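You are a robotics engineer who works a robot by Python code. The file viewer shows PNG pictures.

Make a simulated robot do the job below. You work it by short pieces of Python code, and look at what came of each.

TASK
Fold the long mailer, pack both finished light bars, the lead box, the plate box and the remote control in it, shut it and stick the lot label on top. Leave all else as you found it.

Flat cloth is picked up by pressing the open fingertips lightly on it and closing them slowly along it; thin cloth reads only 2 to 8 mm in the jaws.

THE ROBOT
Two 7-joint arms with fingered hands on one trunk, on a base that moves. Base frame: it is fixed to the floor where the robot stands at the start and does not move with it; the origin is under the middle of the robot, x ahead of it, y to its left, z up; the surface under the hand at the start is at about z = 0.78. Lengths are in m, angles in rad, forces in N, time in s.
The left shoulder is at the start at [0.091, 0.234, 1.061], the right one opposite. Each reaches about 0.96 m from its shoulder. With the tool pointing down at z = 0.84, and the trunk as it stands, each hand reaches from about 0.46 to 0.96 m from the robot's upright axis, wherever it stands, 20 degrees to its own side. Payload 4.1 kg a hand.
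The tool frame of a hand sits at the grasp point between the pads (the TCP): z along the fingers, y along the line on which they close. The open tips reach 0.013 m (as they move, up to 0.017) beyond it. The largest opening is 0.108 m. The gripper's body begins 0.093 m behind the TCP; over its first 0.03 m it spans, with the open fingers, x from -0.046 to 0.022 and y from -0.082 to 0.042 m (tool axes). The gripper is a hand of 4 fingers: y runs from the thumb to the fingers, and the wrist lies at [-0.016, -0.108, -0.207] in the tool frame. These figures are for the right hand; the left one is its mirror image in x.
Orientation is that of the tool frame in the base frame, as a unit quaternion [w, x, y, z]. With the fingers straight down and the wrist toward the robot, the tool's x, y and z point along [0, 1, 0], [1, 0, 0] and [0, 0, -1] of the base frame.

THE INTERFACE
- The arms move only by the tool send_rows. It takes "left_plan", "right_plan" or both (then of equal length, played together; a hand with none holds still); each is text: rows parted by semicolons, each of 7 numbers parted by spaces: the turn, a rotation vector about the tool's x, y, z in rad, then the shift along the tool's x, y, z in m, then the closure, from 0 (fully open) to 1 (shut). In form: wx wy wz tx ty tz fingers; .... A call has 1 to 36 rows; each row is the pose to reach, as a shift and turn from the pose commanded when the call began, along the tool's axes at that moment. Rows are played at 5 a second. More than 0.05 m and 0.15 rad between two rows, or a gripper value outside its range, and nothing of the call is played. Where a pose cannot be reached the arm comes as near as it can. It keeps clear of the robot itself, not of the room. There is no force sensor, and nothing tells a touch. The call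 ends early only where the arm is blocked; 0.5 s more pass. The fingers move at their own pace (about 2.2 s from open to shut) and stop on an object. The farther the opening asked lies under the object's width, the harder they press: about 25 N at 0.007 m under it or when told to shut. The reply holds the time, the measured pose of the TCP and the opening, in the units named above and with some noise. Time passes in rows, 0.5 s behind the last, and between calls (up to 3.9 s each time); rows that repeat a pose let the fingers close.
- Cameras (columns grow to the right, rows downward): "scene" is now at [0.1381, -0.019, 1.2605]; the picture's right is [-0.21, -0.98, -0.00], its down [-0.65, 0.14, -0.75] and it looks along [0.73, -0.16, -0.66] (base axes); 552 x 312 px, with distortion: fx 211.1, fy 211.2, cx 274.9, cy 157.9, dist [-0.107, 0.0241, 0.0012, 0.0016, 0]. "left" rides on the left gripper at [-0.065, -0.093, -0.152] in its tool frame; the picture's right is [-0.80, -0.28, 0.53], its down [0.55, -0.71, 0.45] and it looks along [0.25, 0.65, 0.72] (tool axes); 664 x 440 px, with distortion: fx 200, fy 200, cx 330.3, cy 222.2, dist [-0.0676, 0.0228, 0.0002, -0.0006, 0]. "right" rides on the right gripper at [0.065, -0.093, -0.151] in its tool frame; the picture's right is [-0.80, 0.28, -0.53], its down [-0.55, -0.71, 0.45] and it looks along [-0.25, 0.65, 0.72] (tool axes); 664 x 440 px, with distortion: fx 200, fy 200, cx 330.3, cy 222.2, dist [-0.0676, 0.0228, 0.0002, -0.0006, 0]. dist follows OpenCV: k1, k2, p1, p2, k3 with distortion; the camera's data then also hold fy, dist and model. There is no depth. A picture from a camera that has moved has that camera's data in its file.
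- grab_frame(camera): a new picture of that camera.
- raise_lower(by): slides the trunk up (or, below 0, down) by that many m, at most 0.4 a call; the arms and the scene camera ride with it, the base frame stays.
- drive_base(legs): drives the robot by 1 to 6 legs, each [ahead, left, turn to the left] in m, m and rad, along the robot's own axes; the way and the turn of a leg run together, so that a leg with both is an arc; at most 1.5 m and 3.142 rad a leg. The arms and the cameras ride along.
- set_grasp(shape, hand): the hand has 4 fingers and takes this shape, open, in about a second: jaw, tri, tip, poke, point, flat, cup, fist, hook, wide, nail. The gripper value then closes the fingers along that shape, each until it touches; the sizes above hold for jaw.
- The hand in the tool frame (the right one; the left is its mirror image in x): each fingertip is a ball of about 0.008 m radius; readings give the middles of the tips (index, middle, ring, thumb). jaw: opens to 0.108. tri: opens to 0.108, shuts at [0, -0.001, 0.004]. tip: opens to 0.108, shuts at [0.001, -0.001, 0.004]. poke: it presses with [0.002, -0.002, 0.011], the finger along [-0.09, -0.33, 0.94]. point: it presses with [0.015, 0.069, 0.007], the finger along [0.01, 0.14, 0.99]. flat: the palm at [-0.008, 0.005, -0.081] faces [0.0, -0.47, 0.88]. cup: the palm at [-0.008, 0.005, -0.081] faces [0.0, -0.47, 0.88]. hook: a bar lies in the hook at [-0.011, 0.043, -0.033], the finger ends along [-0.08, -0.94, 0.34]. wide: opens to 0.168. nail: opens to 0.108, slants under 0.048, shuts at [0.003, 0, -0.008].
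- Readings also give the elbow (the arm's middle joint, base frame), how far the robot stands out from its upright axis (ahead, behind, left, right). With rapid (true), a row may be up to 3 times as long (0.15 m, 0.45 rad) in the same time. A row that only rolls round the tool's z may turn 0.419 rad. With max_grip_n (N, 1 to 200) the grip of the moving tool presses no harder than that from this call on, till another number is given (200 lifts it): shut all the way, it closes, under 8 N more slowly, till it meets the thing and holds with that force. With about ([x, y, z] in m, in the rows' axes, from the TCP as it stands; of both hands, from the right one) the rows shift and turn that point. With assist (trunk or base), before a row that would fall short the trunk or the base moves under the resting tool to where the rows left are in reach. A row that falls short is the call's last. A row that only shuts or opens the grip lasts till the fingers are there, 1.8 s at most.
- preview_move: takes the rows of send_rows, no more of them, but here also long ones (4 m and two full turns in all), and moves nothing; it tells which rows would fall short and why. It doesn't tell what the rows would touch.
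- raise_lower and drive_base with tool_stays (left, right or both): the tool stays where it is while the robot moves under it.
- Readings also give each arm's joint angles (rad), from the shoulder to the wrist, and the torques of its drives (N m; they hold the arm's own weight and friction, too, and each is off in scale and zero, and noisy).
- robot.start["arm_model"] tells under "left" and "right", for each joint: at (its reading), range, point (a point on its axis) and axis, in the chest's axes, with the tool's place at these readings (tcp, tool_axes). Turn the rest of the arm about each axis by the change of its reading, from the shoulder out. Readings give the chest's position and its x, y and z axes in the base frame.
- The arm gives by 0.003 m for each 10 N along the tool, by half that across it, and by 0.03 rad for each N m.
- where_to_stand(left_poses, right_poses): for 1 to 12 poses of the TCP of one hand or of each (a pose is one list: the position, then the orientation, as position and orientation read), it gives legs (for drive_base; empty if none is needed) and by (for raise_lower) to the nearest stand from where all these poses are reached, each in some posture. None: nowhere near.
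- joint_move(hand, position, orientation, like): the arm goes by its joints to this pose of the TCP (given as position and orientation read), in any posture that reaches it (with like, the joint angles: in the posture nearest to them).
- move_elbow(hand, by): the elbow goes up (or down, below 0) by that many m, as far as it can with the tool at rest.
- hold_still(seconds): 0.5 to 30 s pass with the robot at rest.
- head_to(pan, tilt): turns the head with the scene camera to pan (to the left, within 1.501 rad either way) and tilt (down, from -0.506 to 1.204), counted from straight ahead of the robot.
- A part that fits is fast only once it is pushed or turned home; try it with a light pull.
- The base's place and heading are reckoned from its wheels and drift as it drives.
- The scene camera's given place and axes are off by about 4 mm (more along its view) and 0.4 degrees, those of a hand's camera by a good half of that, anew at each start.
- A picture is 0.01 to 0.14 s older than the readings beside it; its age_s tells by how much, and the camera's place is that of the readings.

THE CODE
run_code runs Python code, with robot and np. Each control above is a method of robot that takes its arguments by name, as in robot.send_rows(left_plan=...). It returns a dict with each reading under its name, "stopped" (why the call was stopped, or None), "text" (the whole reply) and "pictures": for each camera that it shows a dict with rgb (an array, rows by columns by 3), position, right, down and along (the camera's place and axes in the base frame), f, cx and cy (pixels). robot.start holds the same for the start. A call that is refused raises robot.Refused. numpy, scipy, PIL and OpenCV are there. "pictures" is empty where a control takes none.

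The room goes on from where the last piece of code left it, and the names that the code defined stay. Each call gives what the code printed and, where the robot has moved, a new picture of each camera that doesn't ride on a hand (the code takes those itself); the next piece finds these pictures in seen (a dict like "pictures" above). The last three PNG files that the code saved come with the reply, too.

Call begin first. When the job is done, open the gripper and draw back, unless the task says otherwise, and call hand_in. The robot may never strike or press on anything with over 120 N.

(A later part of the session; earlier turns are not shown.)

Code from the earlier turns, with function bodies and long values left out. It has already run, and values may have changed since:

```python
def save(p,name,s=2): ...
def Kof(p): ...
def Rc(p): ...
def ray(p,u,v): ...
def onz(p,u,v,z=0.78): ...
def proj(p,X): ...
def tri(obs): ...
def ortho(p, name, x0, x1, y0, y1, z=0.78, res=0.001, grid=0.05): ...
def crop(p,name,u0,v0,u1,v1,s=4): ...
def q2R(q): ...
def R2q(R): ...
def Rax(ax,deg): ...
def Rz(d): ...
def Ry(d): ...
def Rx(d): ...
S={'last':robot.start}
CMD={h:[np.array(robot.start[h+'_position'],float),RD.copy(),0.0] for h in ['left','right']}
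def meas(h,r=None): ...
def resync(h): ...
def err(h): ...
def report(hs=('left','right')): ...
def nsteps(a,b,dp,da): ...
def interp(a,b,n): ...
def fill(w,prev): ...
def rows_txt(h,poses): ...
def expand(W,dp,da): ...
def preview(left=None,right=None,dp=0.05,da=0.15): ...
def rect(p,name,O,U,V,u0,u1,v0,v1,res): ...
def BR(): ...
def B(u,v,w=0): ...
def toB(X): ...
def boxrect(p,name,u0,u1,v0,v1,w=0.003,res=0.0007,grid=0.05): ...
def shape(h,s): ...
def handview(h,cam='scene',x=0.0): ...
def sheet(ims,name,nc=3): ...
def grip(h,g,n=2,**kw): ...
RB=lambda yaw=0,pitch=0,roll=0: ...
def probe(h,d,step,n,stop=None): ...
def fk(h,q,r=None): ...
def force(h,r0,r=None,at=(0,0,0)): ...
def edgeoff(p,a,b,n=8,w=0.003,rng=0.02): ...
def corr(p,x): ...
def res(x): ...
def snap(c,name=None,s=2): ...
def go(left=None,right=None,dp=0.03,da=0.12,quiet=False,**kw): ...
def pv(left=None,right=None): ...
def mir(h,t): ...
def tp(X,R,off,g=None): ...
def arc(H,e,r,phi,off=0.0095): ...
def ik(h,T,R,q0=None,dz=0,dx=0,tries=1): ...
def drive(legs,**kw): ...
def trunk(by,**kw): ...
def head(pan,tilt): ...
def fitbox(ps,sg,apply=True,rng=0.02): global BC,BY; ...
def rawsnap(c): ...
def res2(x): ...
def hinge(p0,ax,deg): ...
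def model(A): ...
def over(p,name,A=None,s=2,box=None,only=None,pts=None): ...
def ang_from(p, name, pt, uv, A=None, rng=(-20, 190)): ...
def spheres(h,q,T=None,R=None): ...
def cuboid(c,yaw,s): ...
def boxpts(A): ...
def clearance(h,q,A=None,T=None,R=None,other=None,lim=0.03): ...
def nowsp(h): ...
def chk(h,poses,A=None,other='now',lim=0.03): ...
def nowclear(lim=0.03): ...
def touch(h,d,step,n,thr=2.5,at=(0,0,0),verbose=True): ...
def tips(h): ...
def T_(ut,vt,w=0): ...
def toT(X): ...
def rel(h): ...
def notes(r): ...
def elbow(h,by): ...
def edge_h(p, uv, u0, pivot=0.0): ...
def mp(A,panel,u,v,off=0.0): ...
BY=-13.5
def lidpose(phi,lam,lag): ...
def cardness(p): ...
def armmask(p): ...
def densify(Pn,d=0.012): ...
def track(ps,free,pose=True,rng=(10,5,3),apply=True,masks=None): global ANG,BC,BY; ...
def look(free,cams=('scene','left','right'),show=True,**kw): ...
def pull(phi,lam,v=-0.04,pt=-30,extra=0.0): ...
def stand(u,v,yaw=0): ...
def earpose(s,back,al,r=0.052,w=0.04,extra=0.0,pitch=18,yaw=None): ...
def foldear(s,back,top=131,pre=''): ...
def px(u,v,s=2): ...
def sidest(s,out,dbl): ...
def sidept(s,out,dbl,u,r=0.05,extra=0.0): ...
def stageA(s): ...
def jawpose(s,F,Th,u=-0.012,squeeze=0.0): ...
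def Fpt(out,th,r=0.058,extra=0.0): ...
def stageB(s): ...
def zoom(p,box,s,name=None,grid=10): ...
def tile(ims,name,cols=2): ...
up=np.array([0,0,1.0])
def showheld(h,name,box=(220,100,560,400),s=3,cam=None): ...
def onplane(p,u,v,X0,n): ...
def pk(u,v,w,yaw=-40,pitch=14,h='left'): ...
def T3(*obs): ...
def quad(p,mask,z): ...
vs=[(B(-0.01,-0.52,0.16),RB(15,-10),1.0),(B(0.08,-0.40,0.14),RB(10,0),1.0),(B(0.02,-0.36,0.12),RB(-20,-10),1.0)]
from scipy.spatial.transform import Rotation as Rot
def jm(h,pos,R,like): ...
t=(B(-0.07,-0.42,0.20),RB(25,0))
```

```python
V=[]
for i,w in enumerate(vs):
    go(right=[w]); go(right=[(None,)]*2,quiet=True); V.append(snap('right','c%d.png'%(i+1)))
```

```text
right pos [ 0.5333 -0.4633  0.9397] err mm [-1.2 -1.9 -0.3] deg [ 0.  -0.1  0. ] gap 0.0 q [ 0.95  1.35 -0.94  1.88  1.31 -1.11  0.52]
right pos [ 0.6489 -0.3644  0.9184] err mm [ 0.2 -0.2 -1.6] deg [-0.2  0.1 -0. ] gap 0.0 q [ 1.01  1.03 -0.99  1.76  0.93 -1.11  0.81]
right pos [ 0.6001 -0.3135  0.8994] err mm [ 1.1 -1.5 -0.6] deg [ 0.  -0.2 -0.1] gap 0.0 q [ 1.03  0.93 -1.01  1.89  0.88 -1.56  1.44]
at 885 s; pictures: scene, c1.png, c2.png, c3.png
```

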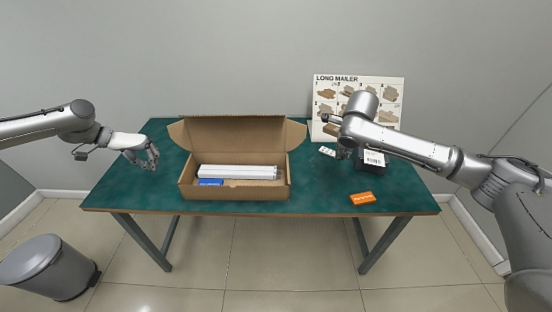

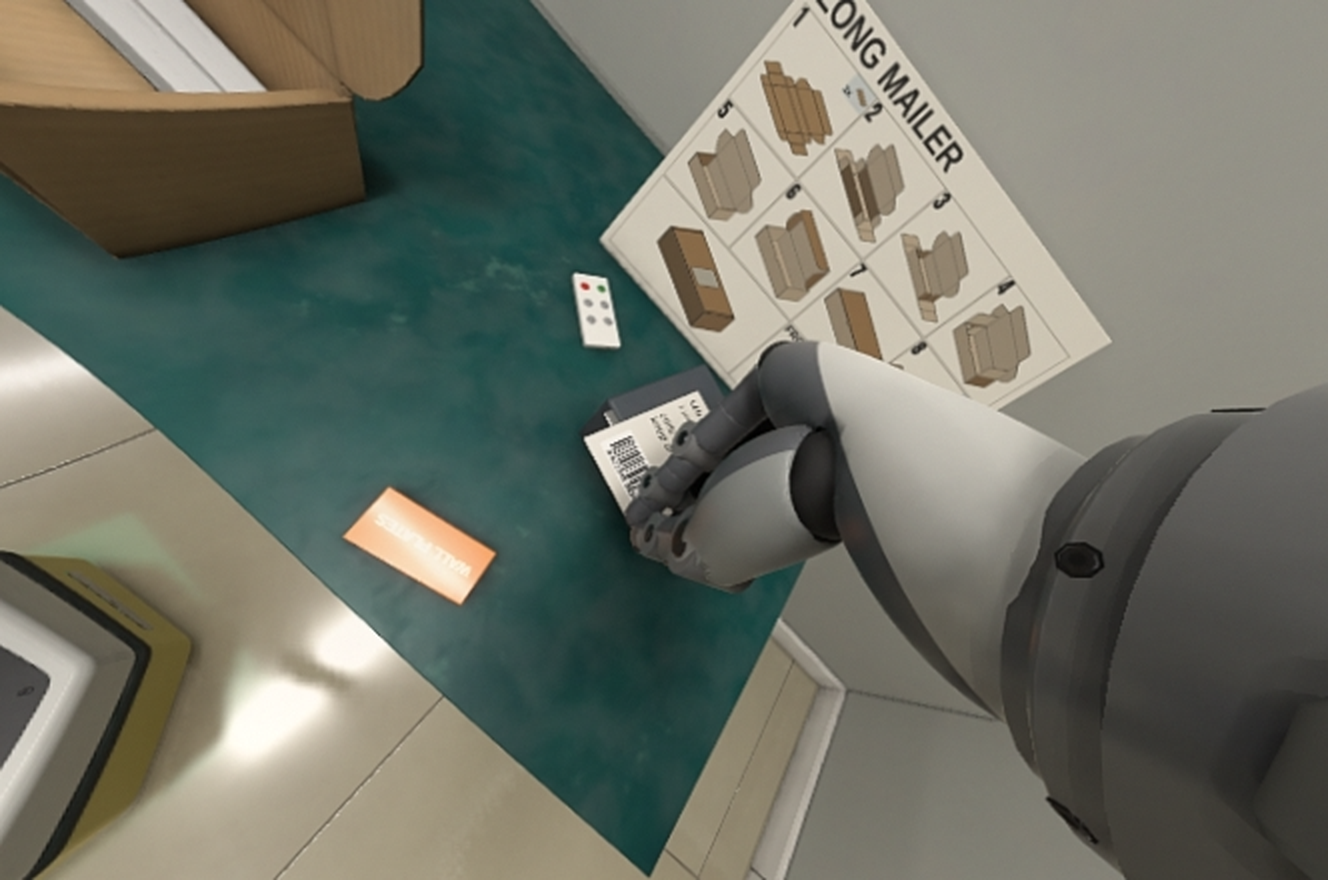

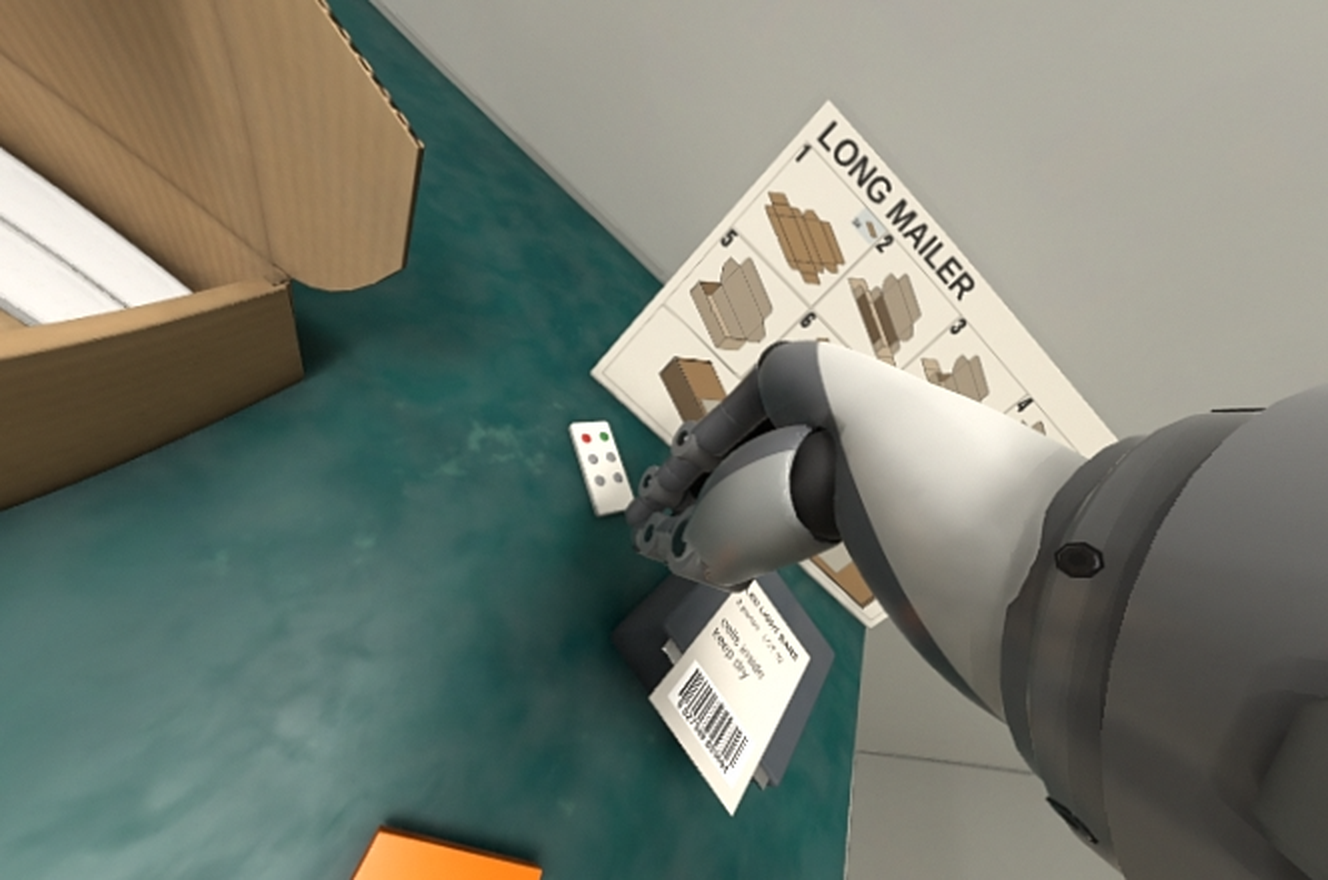

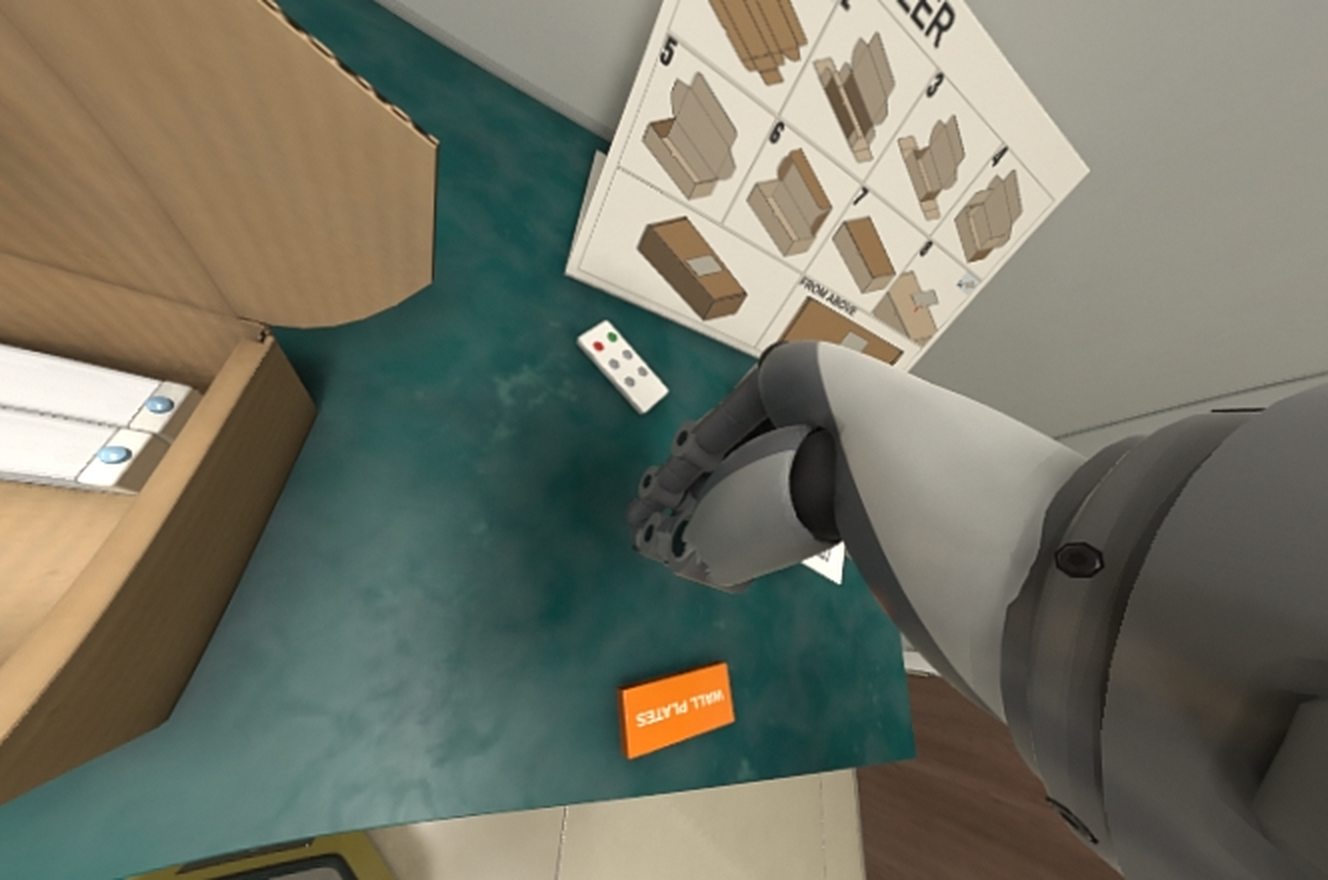

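```python
tile([zoom(V[0],(165,235,255,310),7),zoom(V[2],(295,318,385,393),7)],'c1.png')
tile([zoom(V[0],(272,128,327,183),9),zoom(V[1],(275,203,330,263),9),zoom(V[2],(283,155,343,213),9)],'c2.png',cols=3)
```

```text
at 885 s; pictures: c1.png, c2.png
```

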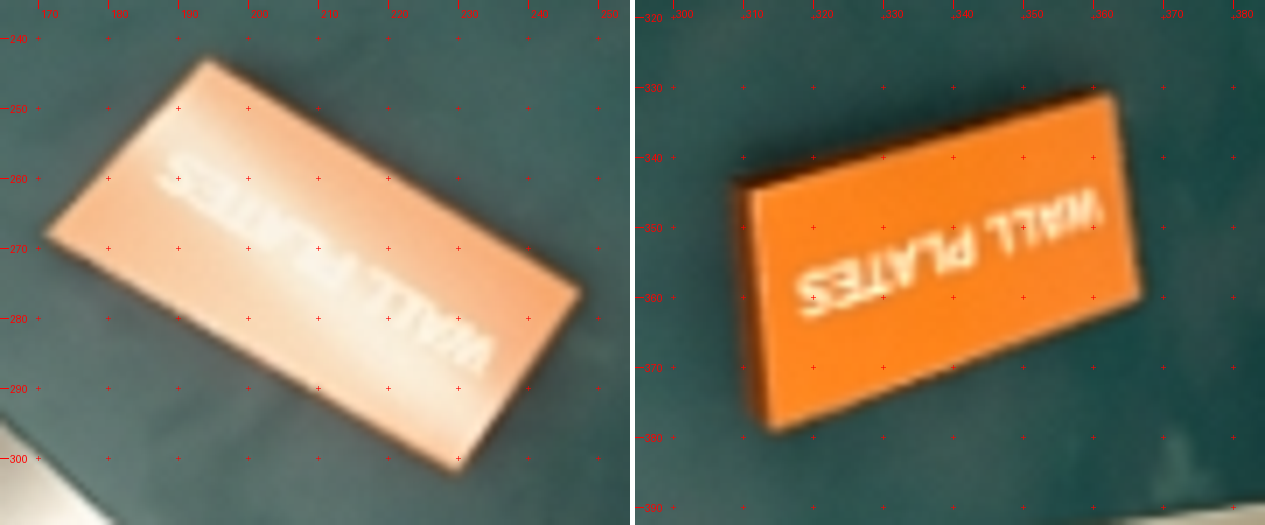

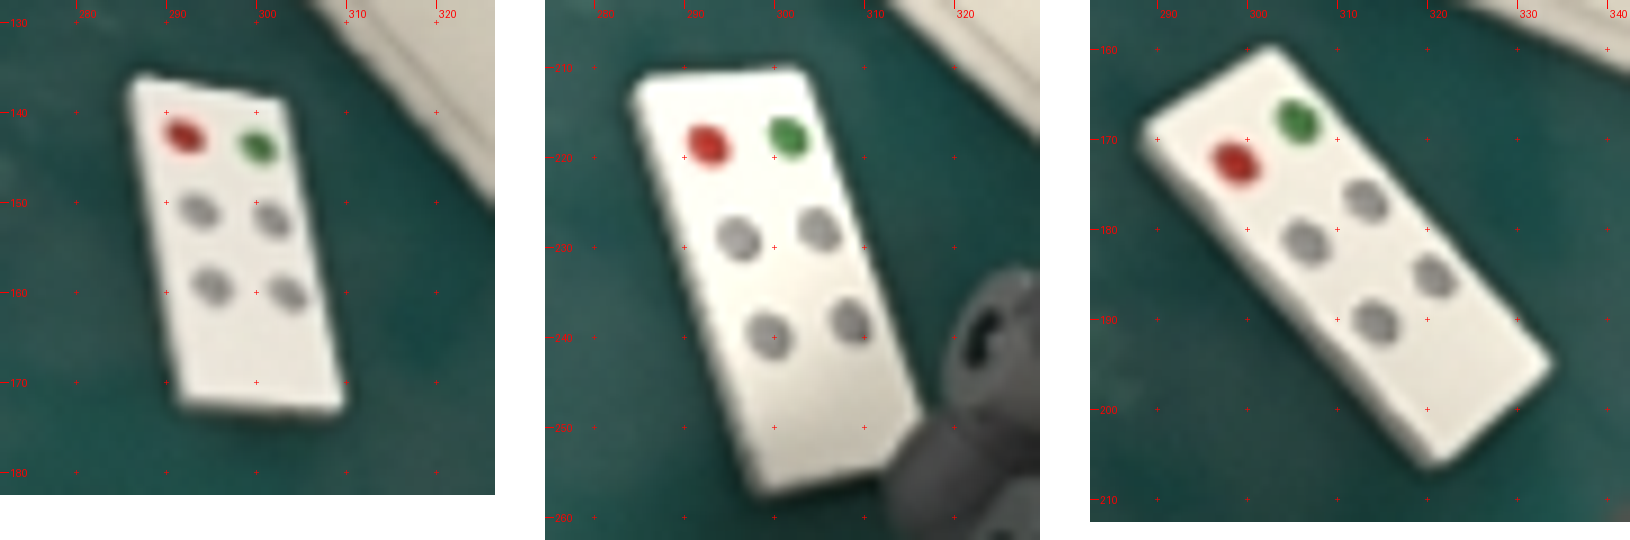

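```python
OR=[T3((V[0],194,242.3),(V[2],311,344.5)),T3((V[0],248,276),(V[2],363,330.7)),T3((V[0],230,302.5),(V[2],367,360.2)),T3((V[0],170.5,268.2),(V[2],313.5,379.7))]
RM=[T3((V[0],286.3,135.2),(V[1],284.8,210.8),(V[2],288,168.5)),T3((V[0],303.3,138.5),(V[1],303.3,209.5),(V[2],303,159)),T3((V[0],310.3,173),(V[2],334.5,195)),T3((V[0],291.8,172.2),(V[1],299,256.5),(V[2],321.5,206))]
for nm,Qq in (('orange',OR),('remote',RM)):
    print(nm,[np.round(toB(X)*1000,1) for X in Qq],[round(float(np.linalg.norm(Qq[i]-Qq[(i+1)%4])),4) for i in range(4)])
print('red',toB(T3((V[0],292,142.6),(V[1],292.7,218.7),(V[2],298.8,172.8))),'green',toB(T3((V[0],300.2,144),(V[1],301.6,217.7),(V[2],305.6,168))))
print('table', toB(T3((V[0],300,119.5),(V[1],295.3,186.7),(V[2],282.5,136.5))))
```

```text
orange [array([ -62.4, -399. ,   12.1]), array([ -44.4, -482.5,   12.8]), array([ -83.9, -491.4,   12. ]), array([-102.3, -407.8,   10.8])] [0.0854, 0.0405, 0.0856, 0.0409]
remote [array([ 193.2, -327.7,    9. ]), array([ 224.8, -350.1,    7.8]), array([ 173.5, -418.7,    8.4]), array([ 143.9, -395.7,    6.3])] [0.0388, 0.0856, 0.0376, 0.084]
red [ 0.1916 -0.3469  0.0091] green [ 0.207  -0.3574  0.0083]
table [ 0.2597 -0.3077  0.0038]
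at 885 s; pictures: none, as the robot has not moved
```

```python
co=np.mean(OR,axis=0); do=(OR[0]-OR[1])+(OR[3]-OR[2]); yo=np.degrees(np.arctan2(do[1],do[0]))-BY; print(toB(co),yo)
Ro=RB(yo,1.0); Go=np.array([co[0],co[1],0.78])+0.002*Ro[:,0]
path=[(B(-0.06,-0.40,0.14),RB(40,0),0.0),(Go+0.12*up,Ro,0),(Go+0.035*up,Ro,0),(Go+0.0125*up,Ro,0)]
chk('right',path,lim=0.05); pv(right=path)
```

```text
[-0.0732 -0.4452  0.012 ] 102.33182152119208
0 ikerr 0.0 margin 0.37 [ 0.8  1.3 -0.9  2.1  1.2 -0.9  0.4] {}
1 ikerr 0.0 margin 0.70 [ 1.   1.2 -1.   1.7  2.1 -1.3 -1.2] {}
2 ikerr 0.0 margin 0.70 [ 0.8  1.1 -0.9  1.6  2.  -1.3 -1.3] {}
3 ikerr 0.0 margin 0.71 [ 0.8  1.1 -0.9  1.6  1.9 -1.3 -1.3] {'table': ('PIP', 41)}
8 rows: ['every row is in reach']
at 887 s; pictures: scene
```

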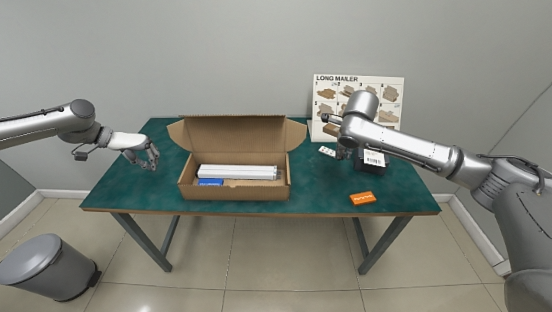

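```python
go(right=[(B(-0.06,-0.40,0.14),RB(40,0))],da=0.12)
shape('right','tri')
go(right=path[1:2],da=0.1,max_grip_n=12); go(right=[(Go+0.032*up,)]*3,dp=0.02)
p=snap('right'); over(p,'right.png',s=4,box=(200,170,420,390),pts=OR)
T,R=meas('right')[:2]
print(S['last']['right_fingertips']); print([np.round(R.T@(X-T)*1000,1) for X in OR])
```

```text
right pos [ 0.5119 -0.3335  0.9195] err mm [-0.3 -0.2 -0.5] deg [-0.1 -0.1 -0. ] gap 0.0 q [ 0.85  1.34 -0.93  2.16  1.21 -0.89  0.38]
right pos [ 0.486  -0.3757  0.899 ] err mm [-1.3 -1.3 -1. ] deg [-0.2 -0.2 -0. ] gap 0.1041 q [ 0.95  1.23 -0.86  1.71  2.09 -1.35 -1.2 ]
right pos [ 0.4866 -0.3758  0.8111] err mm [-0.7 -1.4 -0.9] deg [-0.2 -0.1 -0.2] gap 0.1041 q [ 0.84  1.14 -0.89  1.64  1.99 -1.28 -1.29]
[[0.0106, 0.0608, 0.0031], [-0.0092, 0.0609, 0.0045], [-0.0266, -0.0081, -0.0602], [-0.0076, -0.061, 0.002]]
[array([-23. ,  43.9,  19.6]), array([-23. , -41.4,  17.7]), array([ 17.5, -41.8,  18.5]), array([17.9, 43.7, 20.8])]
at 895 s; pictures: scene, right.png
```

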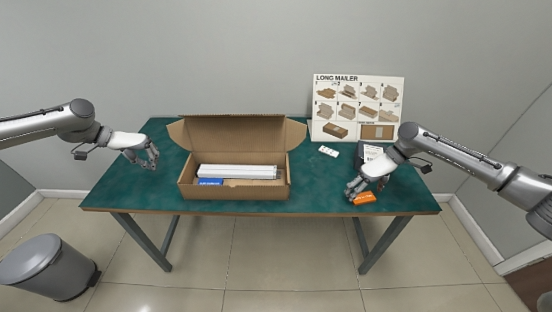

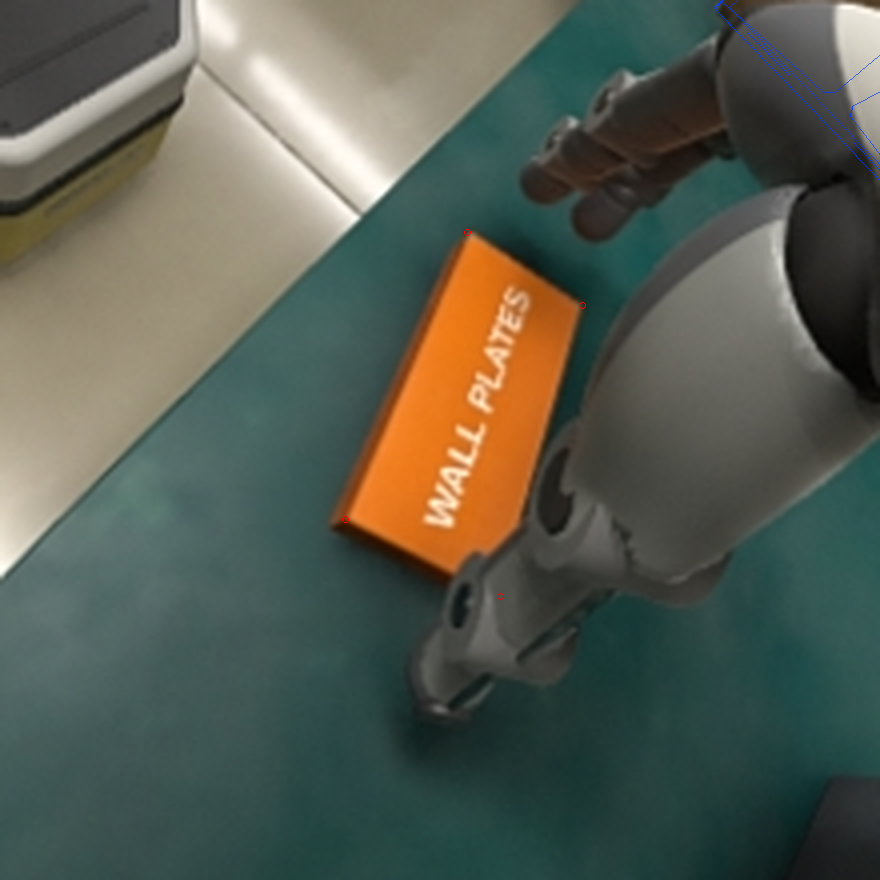

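```python
Go2=Go+0.001*Ro[:,1]-0.002*Ro[:,0]
go(right=[(Go2+0.018*up,),(Go2+0.012*up,),(Go2+0.012*up,)],dp=0.006)
print(np.round(tips('right')*1000,1))
grip('right',1.0,max_grip_n=12)
go(right=[(None,)]*2)
T0,R0=meas('right')[:2]; print(np.round(tips('right')*1000,1))
held={k:R0.T@(X-T0) for k,X in enumerate(OR)}
go(right=[(Go2+0.045*up,)]*2,dp=0.006)
p=showheld('right','c1.png',box=(200,170,420,390),s=4); print(S['last']['right_fingertips'])
```

```text
right pos [ 0.4904 -0.3749  0.7913] err mm [ 1.1 -1.4 -0.7] deg [-0.2 -0.1 -0.2] gap 0.1041 q [ 0.83  1.1  -0.91  1.6   1.96 -1.26 -1.32]
[[ -95.3 -388.1    9. ]
 [ -75.5 -384.     7.8]
 [ -44.3 -448.5   71.4]
 [ -51.8 -503.3    8.5]]
right pos [ 0.4904 -0.3749  0.7918] err mm [ 1.1 -1.4 -0.2] deg [-0.3 -0.1 -0.2] gap 0.0816 q [ 0.83  1.1  -0.91  1.6   1.96 -1.26 -1.31]
[[ -90.3 -402.6    7.2]
 [ -73.  -398.2    8.2]
 [ -44.  -448.3   77. ]
 [ -55.4 -493.1    8.5]]
right pos [ 0.4905 -0.3741  0.824 ] err mm [ 1.2 -0.6 -1. ] deg [-0.3 -0.1 -0.2] gap 0.0803 q [ 0.85  1.14 -0.88  1.64  1.99 -1.29 -1.27]
[[0.0107, 0.0457, 0.0034], [-0.009, 0.0462, 0.0042], [-0.0268, -0.0046, -0.071], [-0.0062, -0.0502, 0.0027]]
at 903 s; pictures: scene, c1.png
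```

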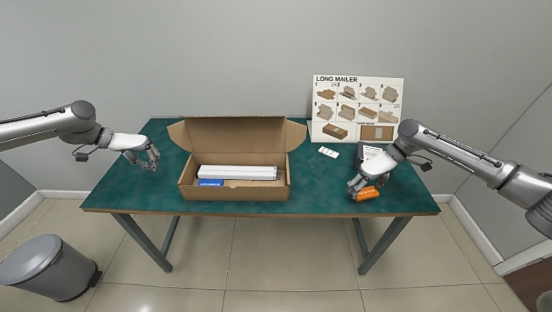

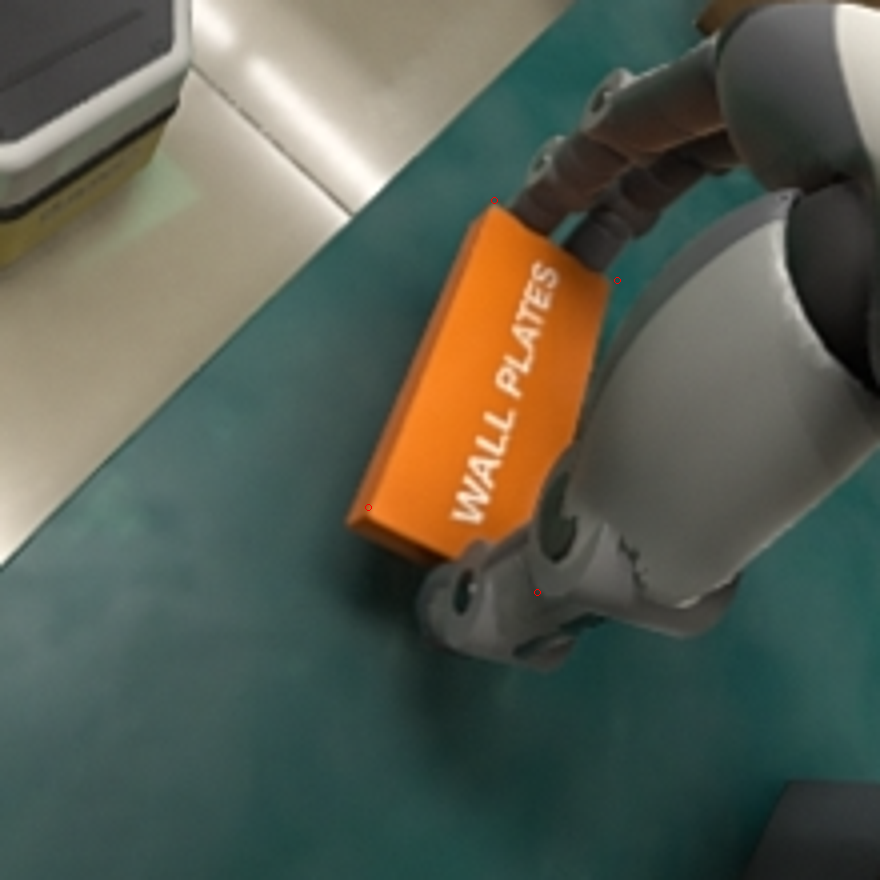

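```python
ps=look(['back','lid','tuck'],show=False)
cp=[(Go2+0.12*up,),(B(-0.06,-0.30,0.13),RB(88,1)),(B(-0.055,-0.15,0.125),RB(88,1)),(B(-0.04,-0.098,0.11),RB(89,1)),(B(-0.038,-0.098,0.06),RB(89,1)),(B(-0.026,-0.098,0.032),RB(89,1))]
chk('right',cp,lim=0.04); pv(right=cp)
go(right=cp[:4],dp=0.025); go(right=cp[4:]+cp[-1:],dp=0.01)
ps=[snap(c) for c in ('scene','left','right')]
over(ps[2],'right.png')
```

```text
track n 557 mad 0.46 d [ 1.2 -1.2  0.1] {'back': 84.5, 'lid': 3.5, 'tuck': 60.6}
0 ikerr 0.0 margin 0.64 [ 0.9  1.2 -0.9  1.7  2.1 -1.4 -1.2] {}
1 ikerr 0.0 margin 0.64 [ 1.   1.  -0.9  1.9  1.8 -1.1 -0.6] {}
2 ikerr 0.0 margin 0.68 [ 1.2  0.8 -1.1  1.8  1.6 -1.  -0.4] {}
3 ikerr 0.0 margin 0.81 [ 1.2  0.6 -1.1  1.7  1.6 -1.  -0.4] {'tuck': ('flange', 21)}
4 ikerr 0.0 margin 0.86 [ 1.1  0.6 -1.1  1.7  1.5 -1.  -0.4] {'tuck': ('wrist', 20), 'spR': ('thMCP', 36), 'inR': ('thMCP', 36)}
5 ikerr 0.0 margin 0.94 [ 1.1  0.5 -1.1  1.6  1.5 -1.  -0.5] {'tuck': ('wrist', 24), 'feR': ('thMCP', 30), 'outR': ('thMCP', 33), 'spR': ('thMCP', 25), 'inR': ('thMCP', 25)}
6 rows: ['every row is in reach']
right pos [ 0.5999 -0.0459  0.8881] err mm [ 0.5 -1.2 -1.9] deg [-0.2 -0.1 -0.3] gap 0.0811 q [ 1.2   0.65 -1.1   1.74  1.55 -1.02 -0.34]
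right pos [ 0.6136 -0.0481  0.8114] err mm [ 0.5 -0.3 -0.6] deg [-0.2 -0.1 -0.3] gap 0.0797 q [ 1.12  0.58 -1.16  1.61  1.51 -0.95 -0.45]
at 914 s; pictures: scene, right.png
```

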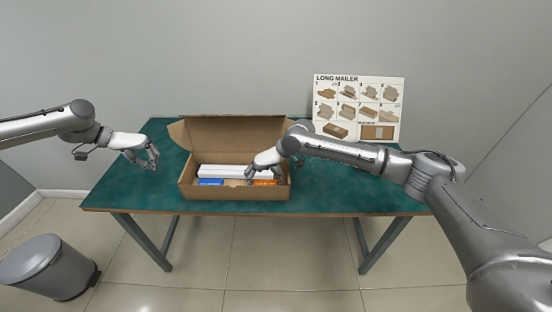

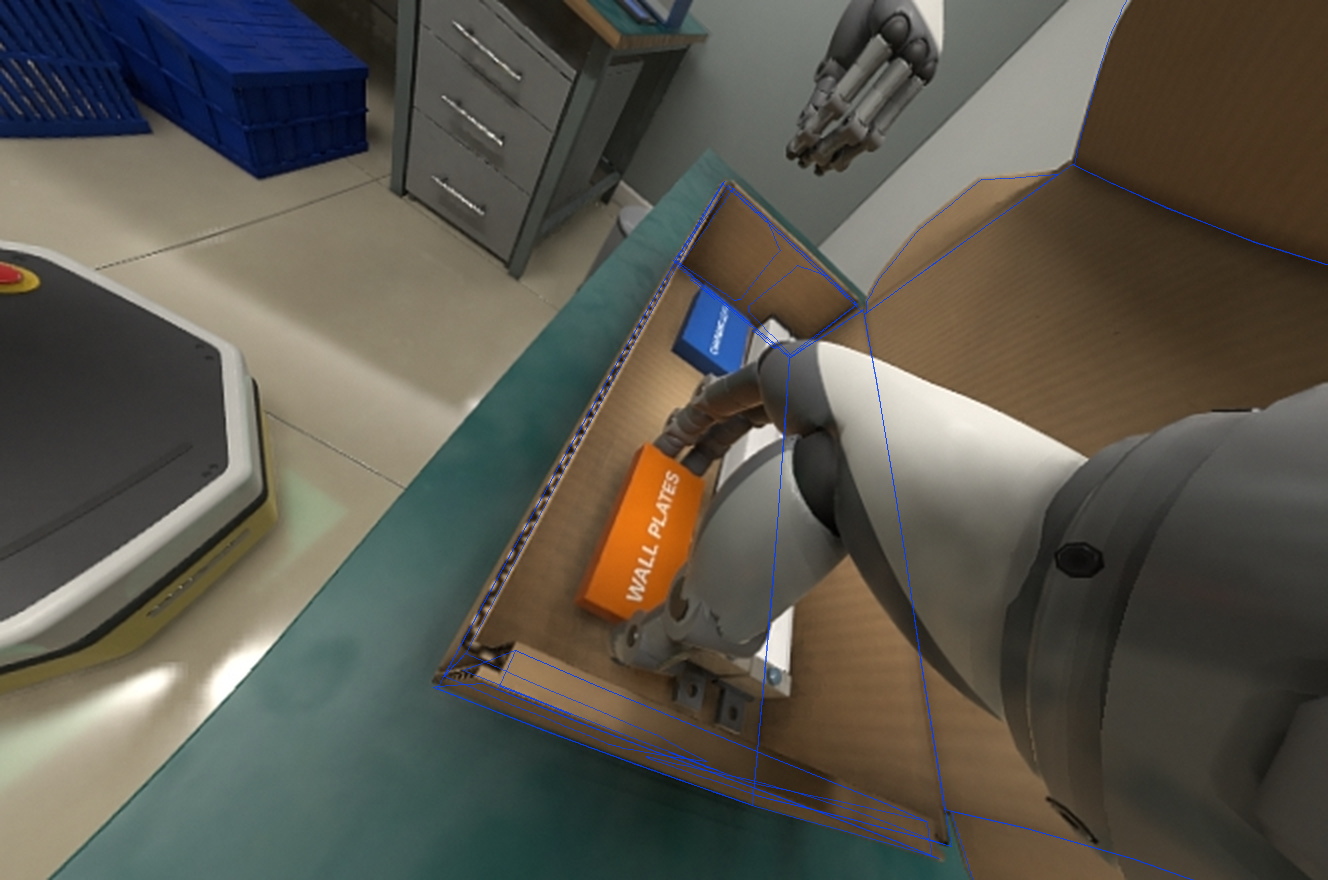

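```python
go(right=[(B(-0.02,-0.100,0.021),)]*2,dp=0.005)
go(right=[(B(-0.02,-0.100,0.0155),)]*3,dp=0.003)
grip('right',0.12)
print(np.round(tips('right')*1000,1))
go(right=[(B(-0.024,-0.099,0.04),),(B(-0.04,-0.098,0.07),),(B(-0.045,-0.10,0.115),),(B(-0.06,-0.17,0.13),RB(70,0),0.5)],dp=0.012)
go(right=[(B(-0.04,-0.33,0.14),RB(20,0),0.5)],da=0.12)
shape('right','nail')
cr=np.mean(RM,axis=0); dr=(RM[0]-RM[3])+(RM[1]-RM[2]); yr=np.degrees(np.arctan2(dr[1],dr[0]))-BY; print(toB(cr),yr)
Rr=RB(yr-90,0); Gr=np.array([cr[0],cr[1],0.78])
path=[(B(0.10,-0.37,0.13),RB(-10,0),0.55),(Gr+0.10*up-0.01*BR()[:,0],Rr,0.55),(Gr+0.04*up,Rr,0.55),(Gr+0.004*up,Rr,0.55)]
chk('right',path,lim=0.05); pv(right=path)
p=snap('scene'); over(p,'scene.png',s=6,box=(150,90,340,220))
```

```text
right pos [ 0.6191 -0.052   0.7992] err mm [ 0.6 -1.  -1.8] deg [-0.3  0.   0.2] gap 0.0794 q [ 1.12  0.56 -1.16  1.56  1.53 -0.95 -0.5 ]
right pos [ 0.6187 -0.052   0.7948] err mm [ 0.2 -1.  -0.7] deg [-0.3 -0.1  0.2] gap 0.0797 q [ 1.11  0.56 -1.16  1.55  1.52 -0.95 -0.51]
[[ -27.9  -51.3   10.7]
 [  -9.7  -52.4   10.9]
 [   6.9 -109.4   78.8]
 [ -14.1 -151.8   10.7]]
right pos [ 0.565  -0.1117  0.9102] err mm [ 0.8 -1.1  0.2] deg [ 0.1 -0.  -0.2] gap 0.0578 q [ 1.14  0.87 -1.1   2.01  1.31 -0.98  0.13]
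right pos [ 0.5497 -0.2707  0.9213] err mm [0.9 0.4 1.3] deg [ 0.2 -0.1 -0.2] gap 0.054 q [ 0.93  1.12 -0.99  2.18  0.86 -1.18  0.95]
[ 0.1817 -0.3724  0.0079] 53.49497578679289
0 ikerr 0.0 margin 0.82 [ 1.2  1.  -1.3  1.7  0.8 -1.2  1.3] {}
1 ikerr 0.0 margin 0.70 [ 1.3  0.7 -1.4  1.2  0.9 -1.3  1.6] {'dustR': ('cam', 46)}
2 ikerr 0.0 margin 0.76 [ 1.2  0.6 -1.3  1.1  0.7 -1.2  1.5] {'dustR': ('wrist', 17)}
3 ikerr 0.0 margin 0.79 [ 1.1  0.5 -1.2  1.   0.6 -1.2  1.5] {'placard': ('PIP', 47), 'dustR': ('wrist', 13), 'table': ('PIP', 32)}
5 rows: ['every row is in reach']
at 928 s; pictures: scene, scene.png
```

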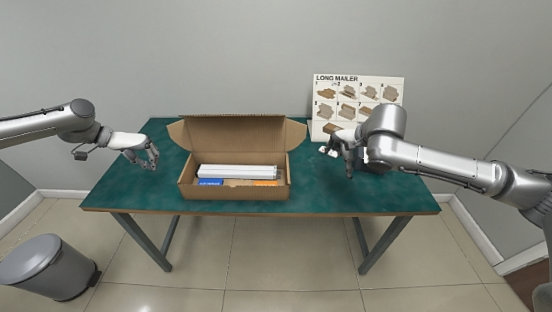

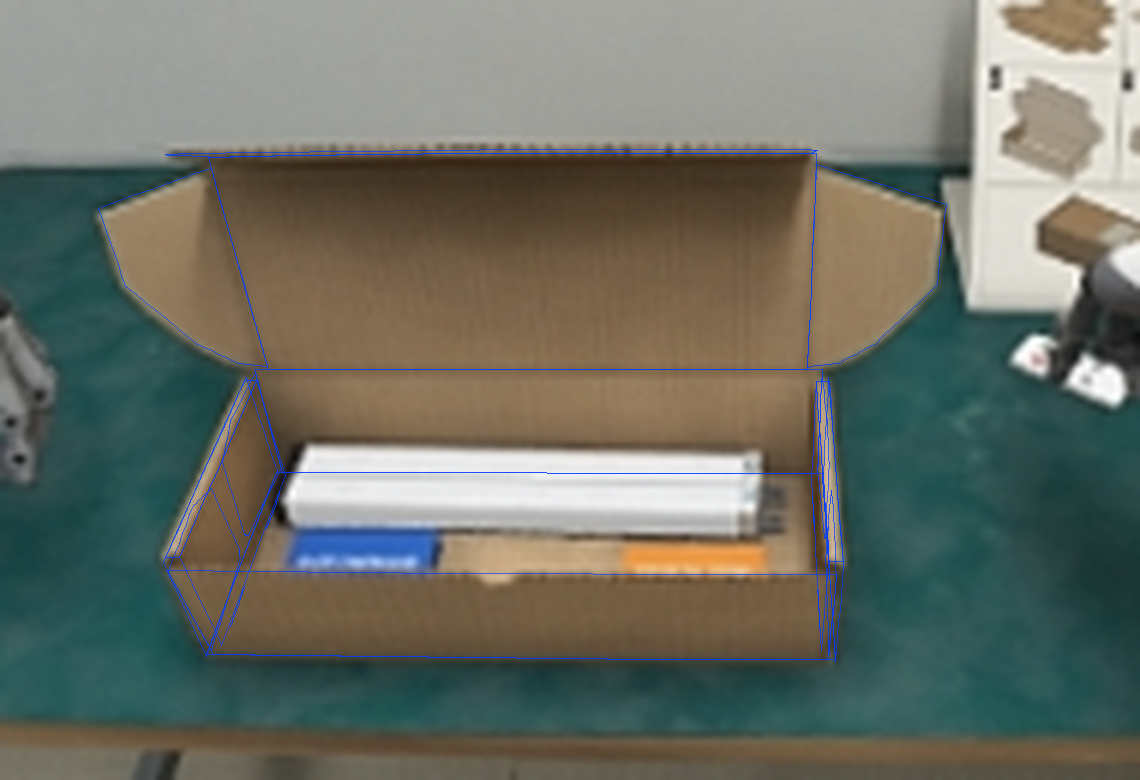

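```python
go(right=path[:2],dp=0.025)
nowclear()
for g in (0.50,0.56,0.60,0.66,0.72,0.56):
    grip('right',g); go(right=[(None,)],quiet=True); print(g,S['last']['right_finger_gap'],S['last']['right_fingertips'])
p=snap('right'); over(p,'right.png',s=4,box=(200,140,420,360),pts=RM)
```

```text
right pos [ 0.7468 -0.3598  0.879 ] err mm [ 0.6 -1.1 -1. ] deg [ 0.1 -0.1  0.3] gap 0.0488 q [ 1.15  0.62 -1.07  1.22  0.64 -1.44  1.45]
left {}
right {}
0.5 0.0536 [[-0.0002, 0.0347, -0.0056], [-0.0099, -0.004, -0.0512], [-0.0272, -0.0076, -0.0603], [-0.0023, -0.0348, -0.0063]]
0.56 0.0475 [[-0.0001, 0.0313, -0.0081], [-0.0099, -0.004, -0.0512], [-0.0272, -0.0076, -0.0603], [-0.002, -0.0323, -0.0086]]
0.6 0.0432 [[0.001, 0.0286, -0.0077], [-0.0104, -0.0041, -0.0501], [-0.0272, -0.0076, -0.0603], [-0.0011, -0.0305, -0.0089]]
0.66 0.0358 [[0.0015, 0.026, -0.0067], [-0.0091, -0.0039, -0.0514], [-0.0271, -0.008, -0.0593], [-0.0012, -0.0258, -0.0088]]
0.72 0.0304 [[0.0011, 0.0232, -0.008], [-0.009, -0.004, -0.0515], [-0.0263, -0.0084, -0.0603], [-0.0006, -0.023, -0.009]]
0.56 0.0459 [[0.0005, 0.0313, -0.0078], [-0.009, -0.004, -0.0515], [-0.0263, -0.0084, -0.0603], [-0.0021, -0.032, -0.0093]]
at 946 s; pictures: scene, right.png
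```

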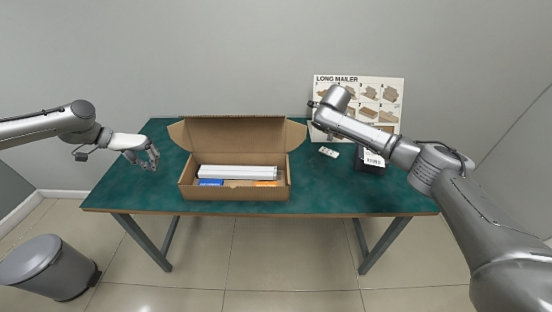

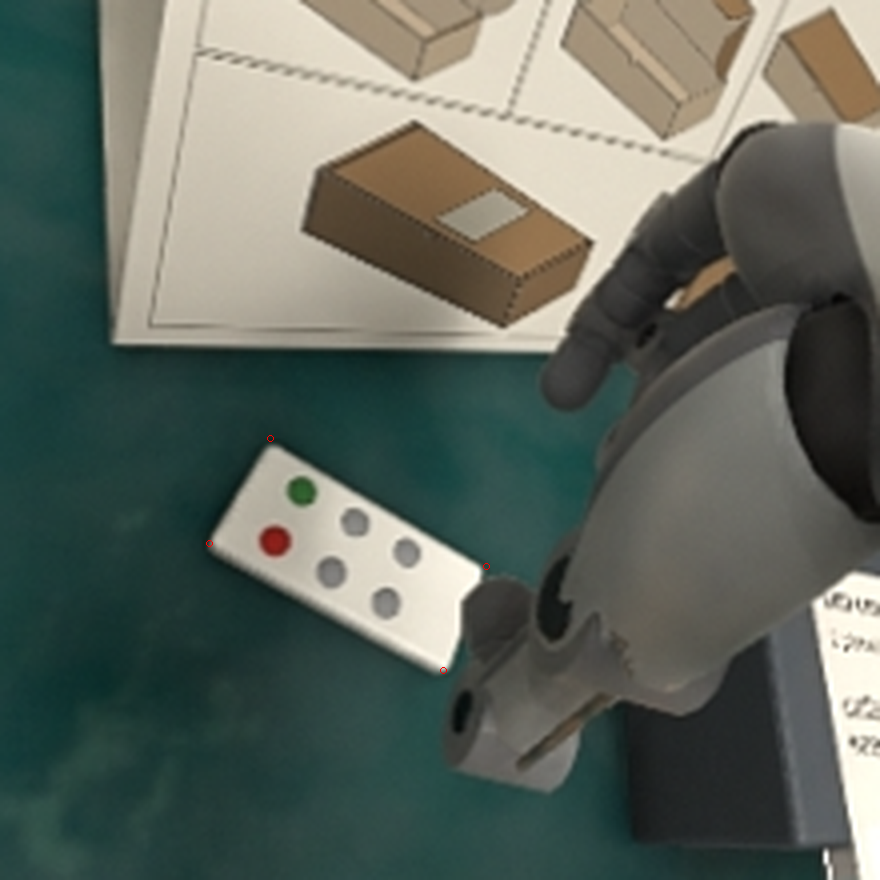

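```python
Gr2=Gr+0.0005*Rr[:,0]
go(right=[(Gr2+0.04*up,None,0.545),(Gr2+0.018*up,)]*1+[(Gr2+0.018*up,)],dp=0.012)
nowclear()
p=snap('right'); over(p,'c1.png',s=5,box=(240,190,400,350),pts=RM)
T,R=meas('right')[:2]; print([np.round(R.T@(X-T)*1000,1) for X in RM])
for w in (0.010,0.006,0.003,0.001,-0.001):
    go(right=[(Gr2+w*up,)]*2,dp=0.004,quiet=True); e=err('right')[0]; print(w,np.round(e*1000,1),S['last']['right_finger_gap'])
    if e[2]>0.0006: break
p=snap('right'); over(p,'c2.png',s=5,box=(240,190,400,350),pts=RM); print(np.round(tips('right')*1000,1))
```

```text
right pos [ 0.7572 -0.3618  0.7973] err mm [ 0.9 -1.3 -0.7] deg [0.  0.  0.1] gap 0.0482 q [ 1.1   0.52 -1.14  1.03  0.59 -1.27  1.47]
left {}
right {'dustR': ('wrist', 13)}
[array([ 41.8, -20.9,   8.3]), array([42.4, 17.9,  9.5]), array([-43.2,  17.2,   8.9]), array([-42.2, -20.3,  11. ])]
0.01 [ 1.2 -0.1 -1.5] 0.0482
0.006 [ 0.5 -0.3 -1. ] 0.0482
0.003 [ 1.3  0.  -1. ] 0.0482
0.001 [ 0.3 -0.2  0.6] 0.0488
-0.001 [1.4 0.5 3.7] 0.0487
[[ 208.2 -389.4    9.9]
 [ 174.3 -375.7   54.2]
 [ 160.5 -387.    63. ]
 [ 156.  -352.6   11.1]]
at 956 s; pictures: scene, c1.png, c2.png
```

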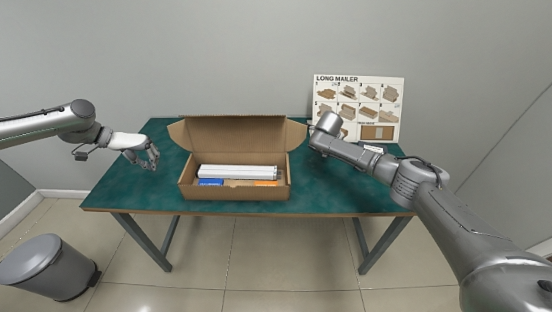

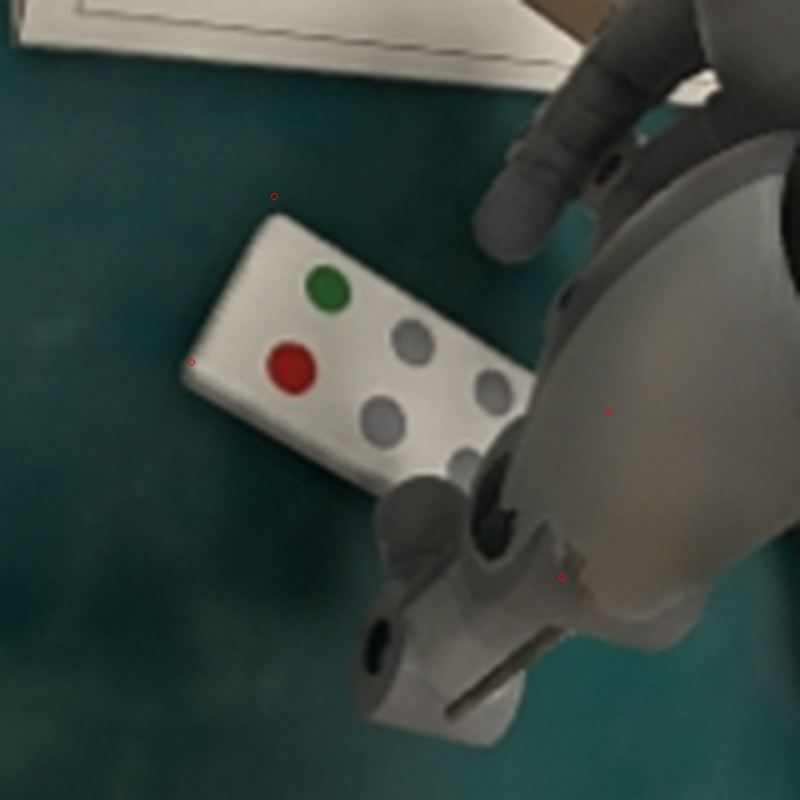

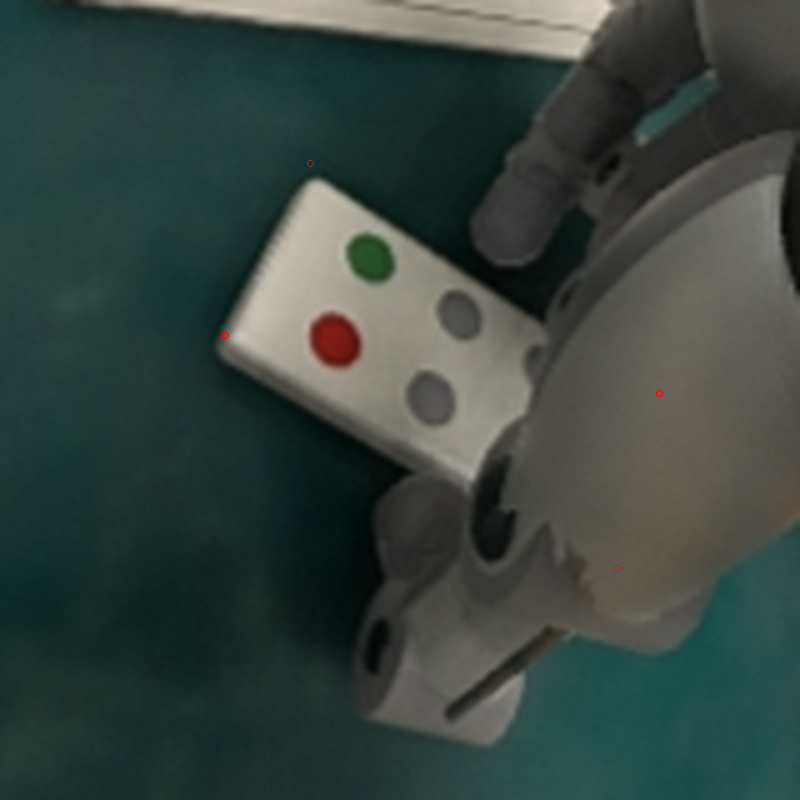

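```python
go(right=[(Gr2+0.001*up,)],quiet=True)
grip('right',1.0,max_grip_n=6)
go(right=[(None,)]*3)
T0,R0=meas('right')[:2]
held={k:R0.T@(X-T0) for k,X in enumerate(RM)}
p=showheld('right','c1.png',box=(240,190,400,350),s=5)
go(right=[(Gr2+0.033*up,)]*2,dp=0.008)
p=showheld('right','c2.png',box=(240,190,400,350),s=5); print(S['last']['right_fingertips'])
```

```text
right pos [ 0.7571 -0.3612  0.7795] err mm [ 0.8 -0.7 -1.5] deg [0.  0.  0.2] gap 0.0338 q [ 1.09  0.5  -1.14  0.99  0.58 -1.24  1.47]
right pos [ 0.7581 -0.3616  0.8138] err mm [ 1.8 -1.1  0.8] deg [ 0.  -0.1 -0. ] gap 0.0338 q [ 1.11  0.53 -1.11  1.05  0.59 -1.31  1.46]
[[0.0016, 0.0198, -0.0082], [-0.0097, -0.0033, -0.0633], [-0.0272, -0.0037, -0.0714], [-0.0008, -0.0299, -0.0087]]
at 963 s; pictures: scene, c1.png, c2.png
```

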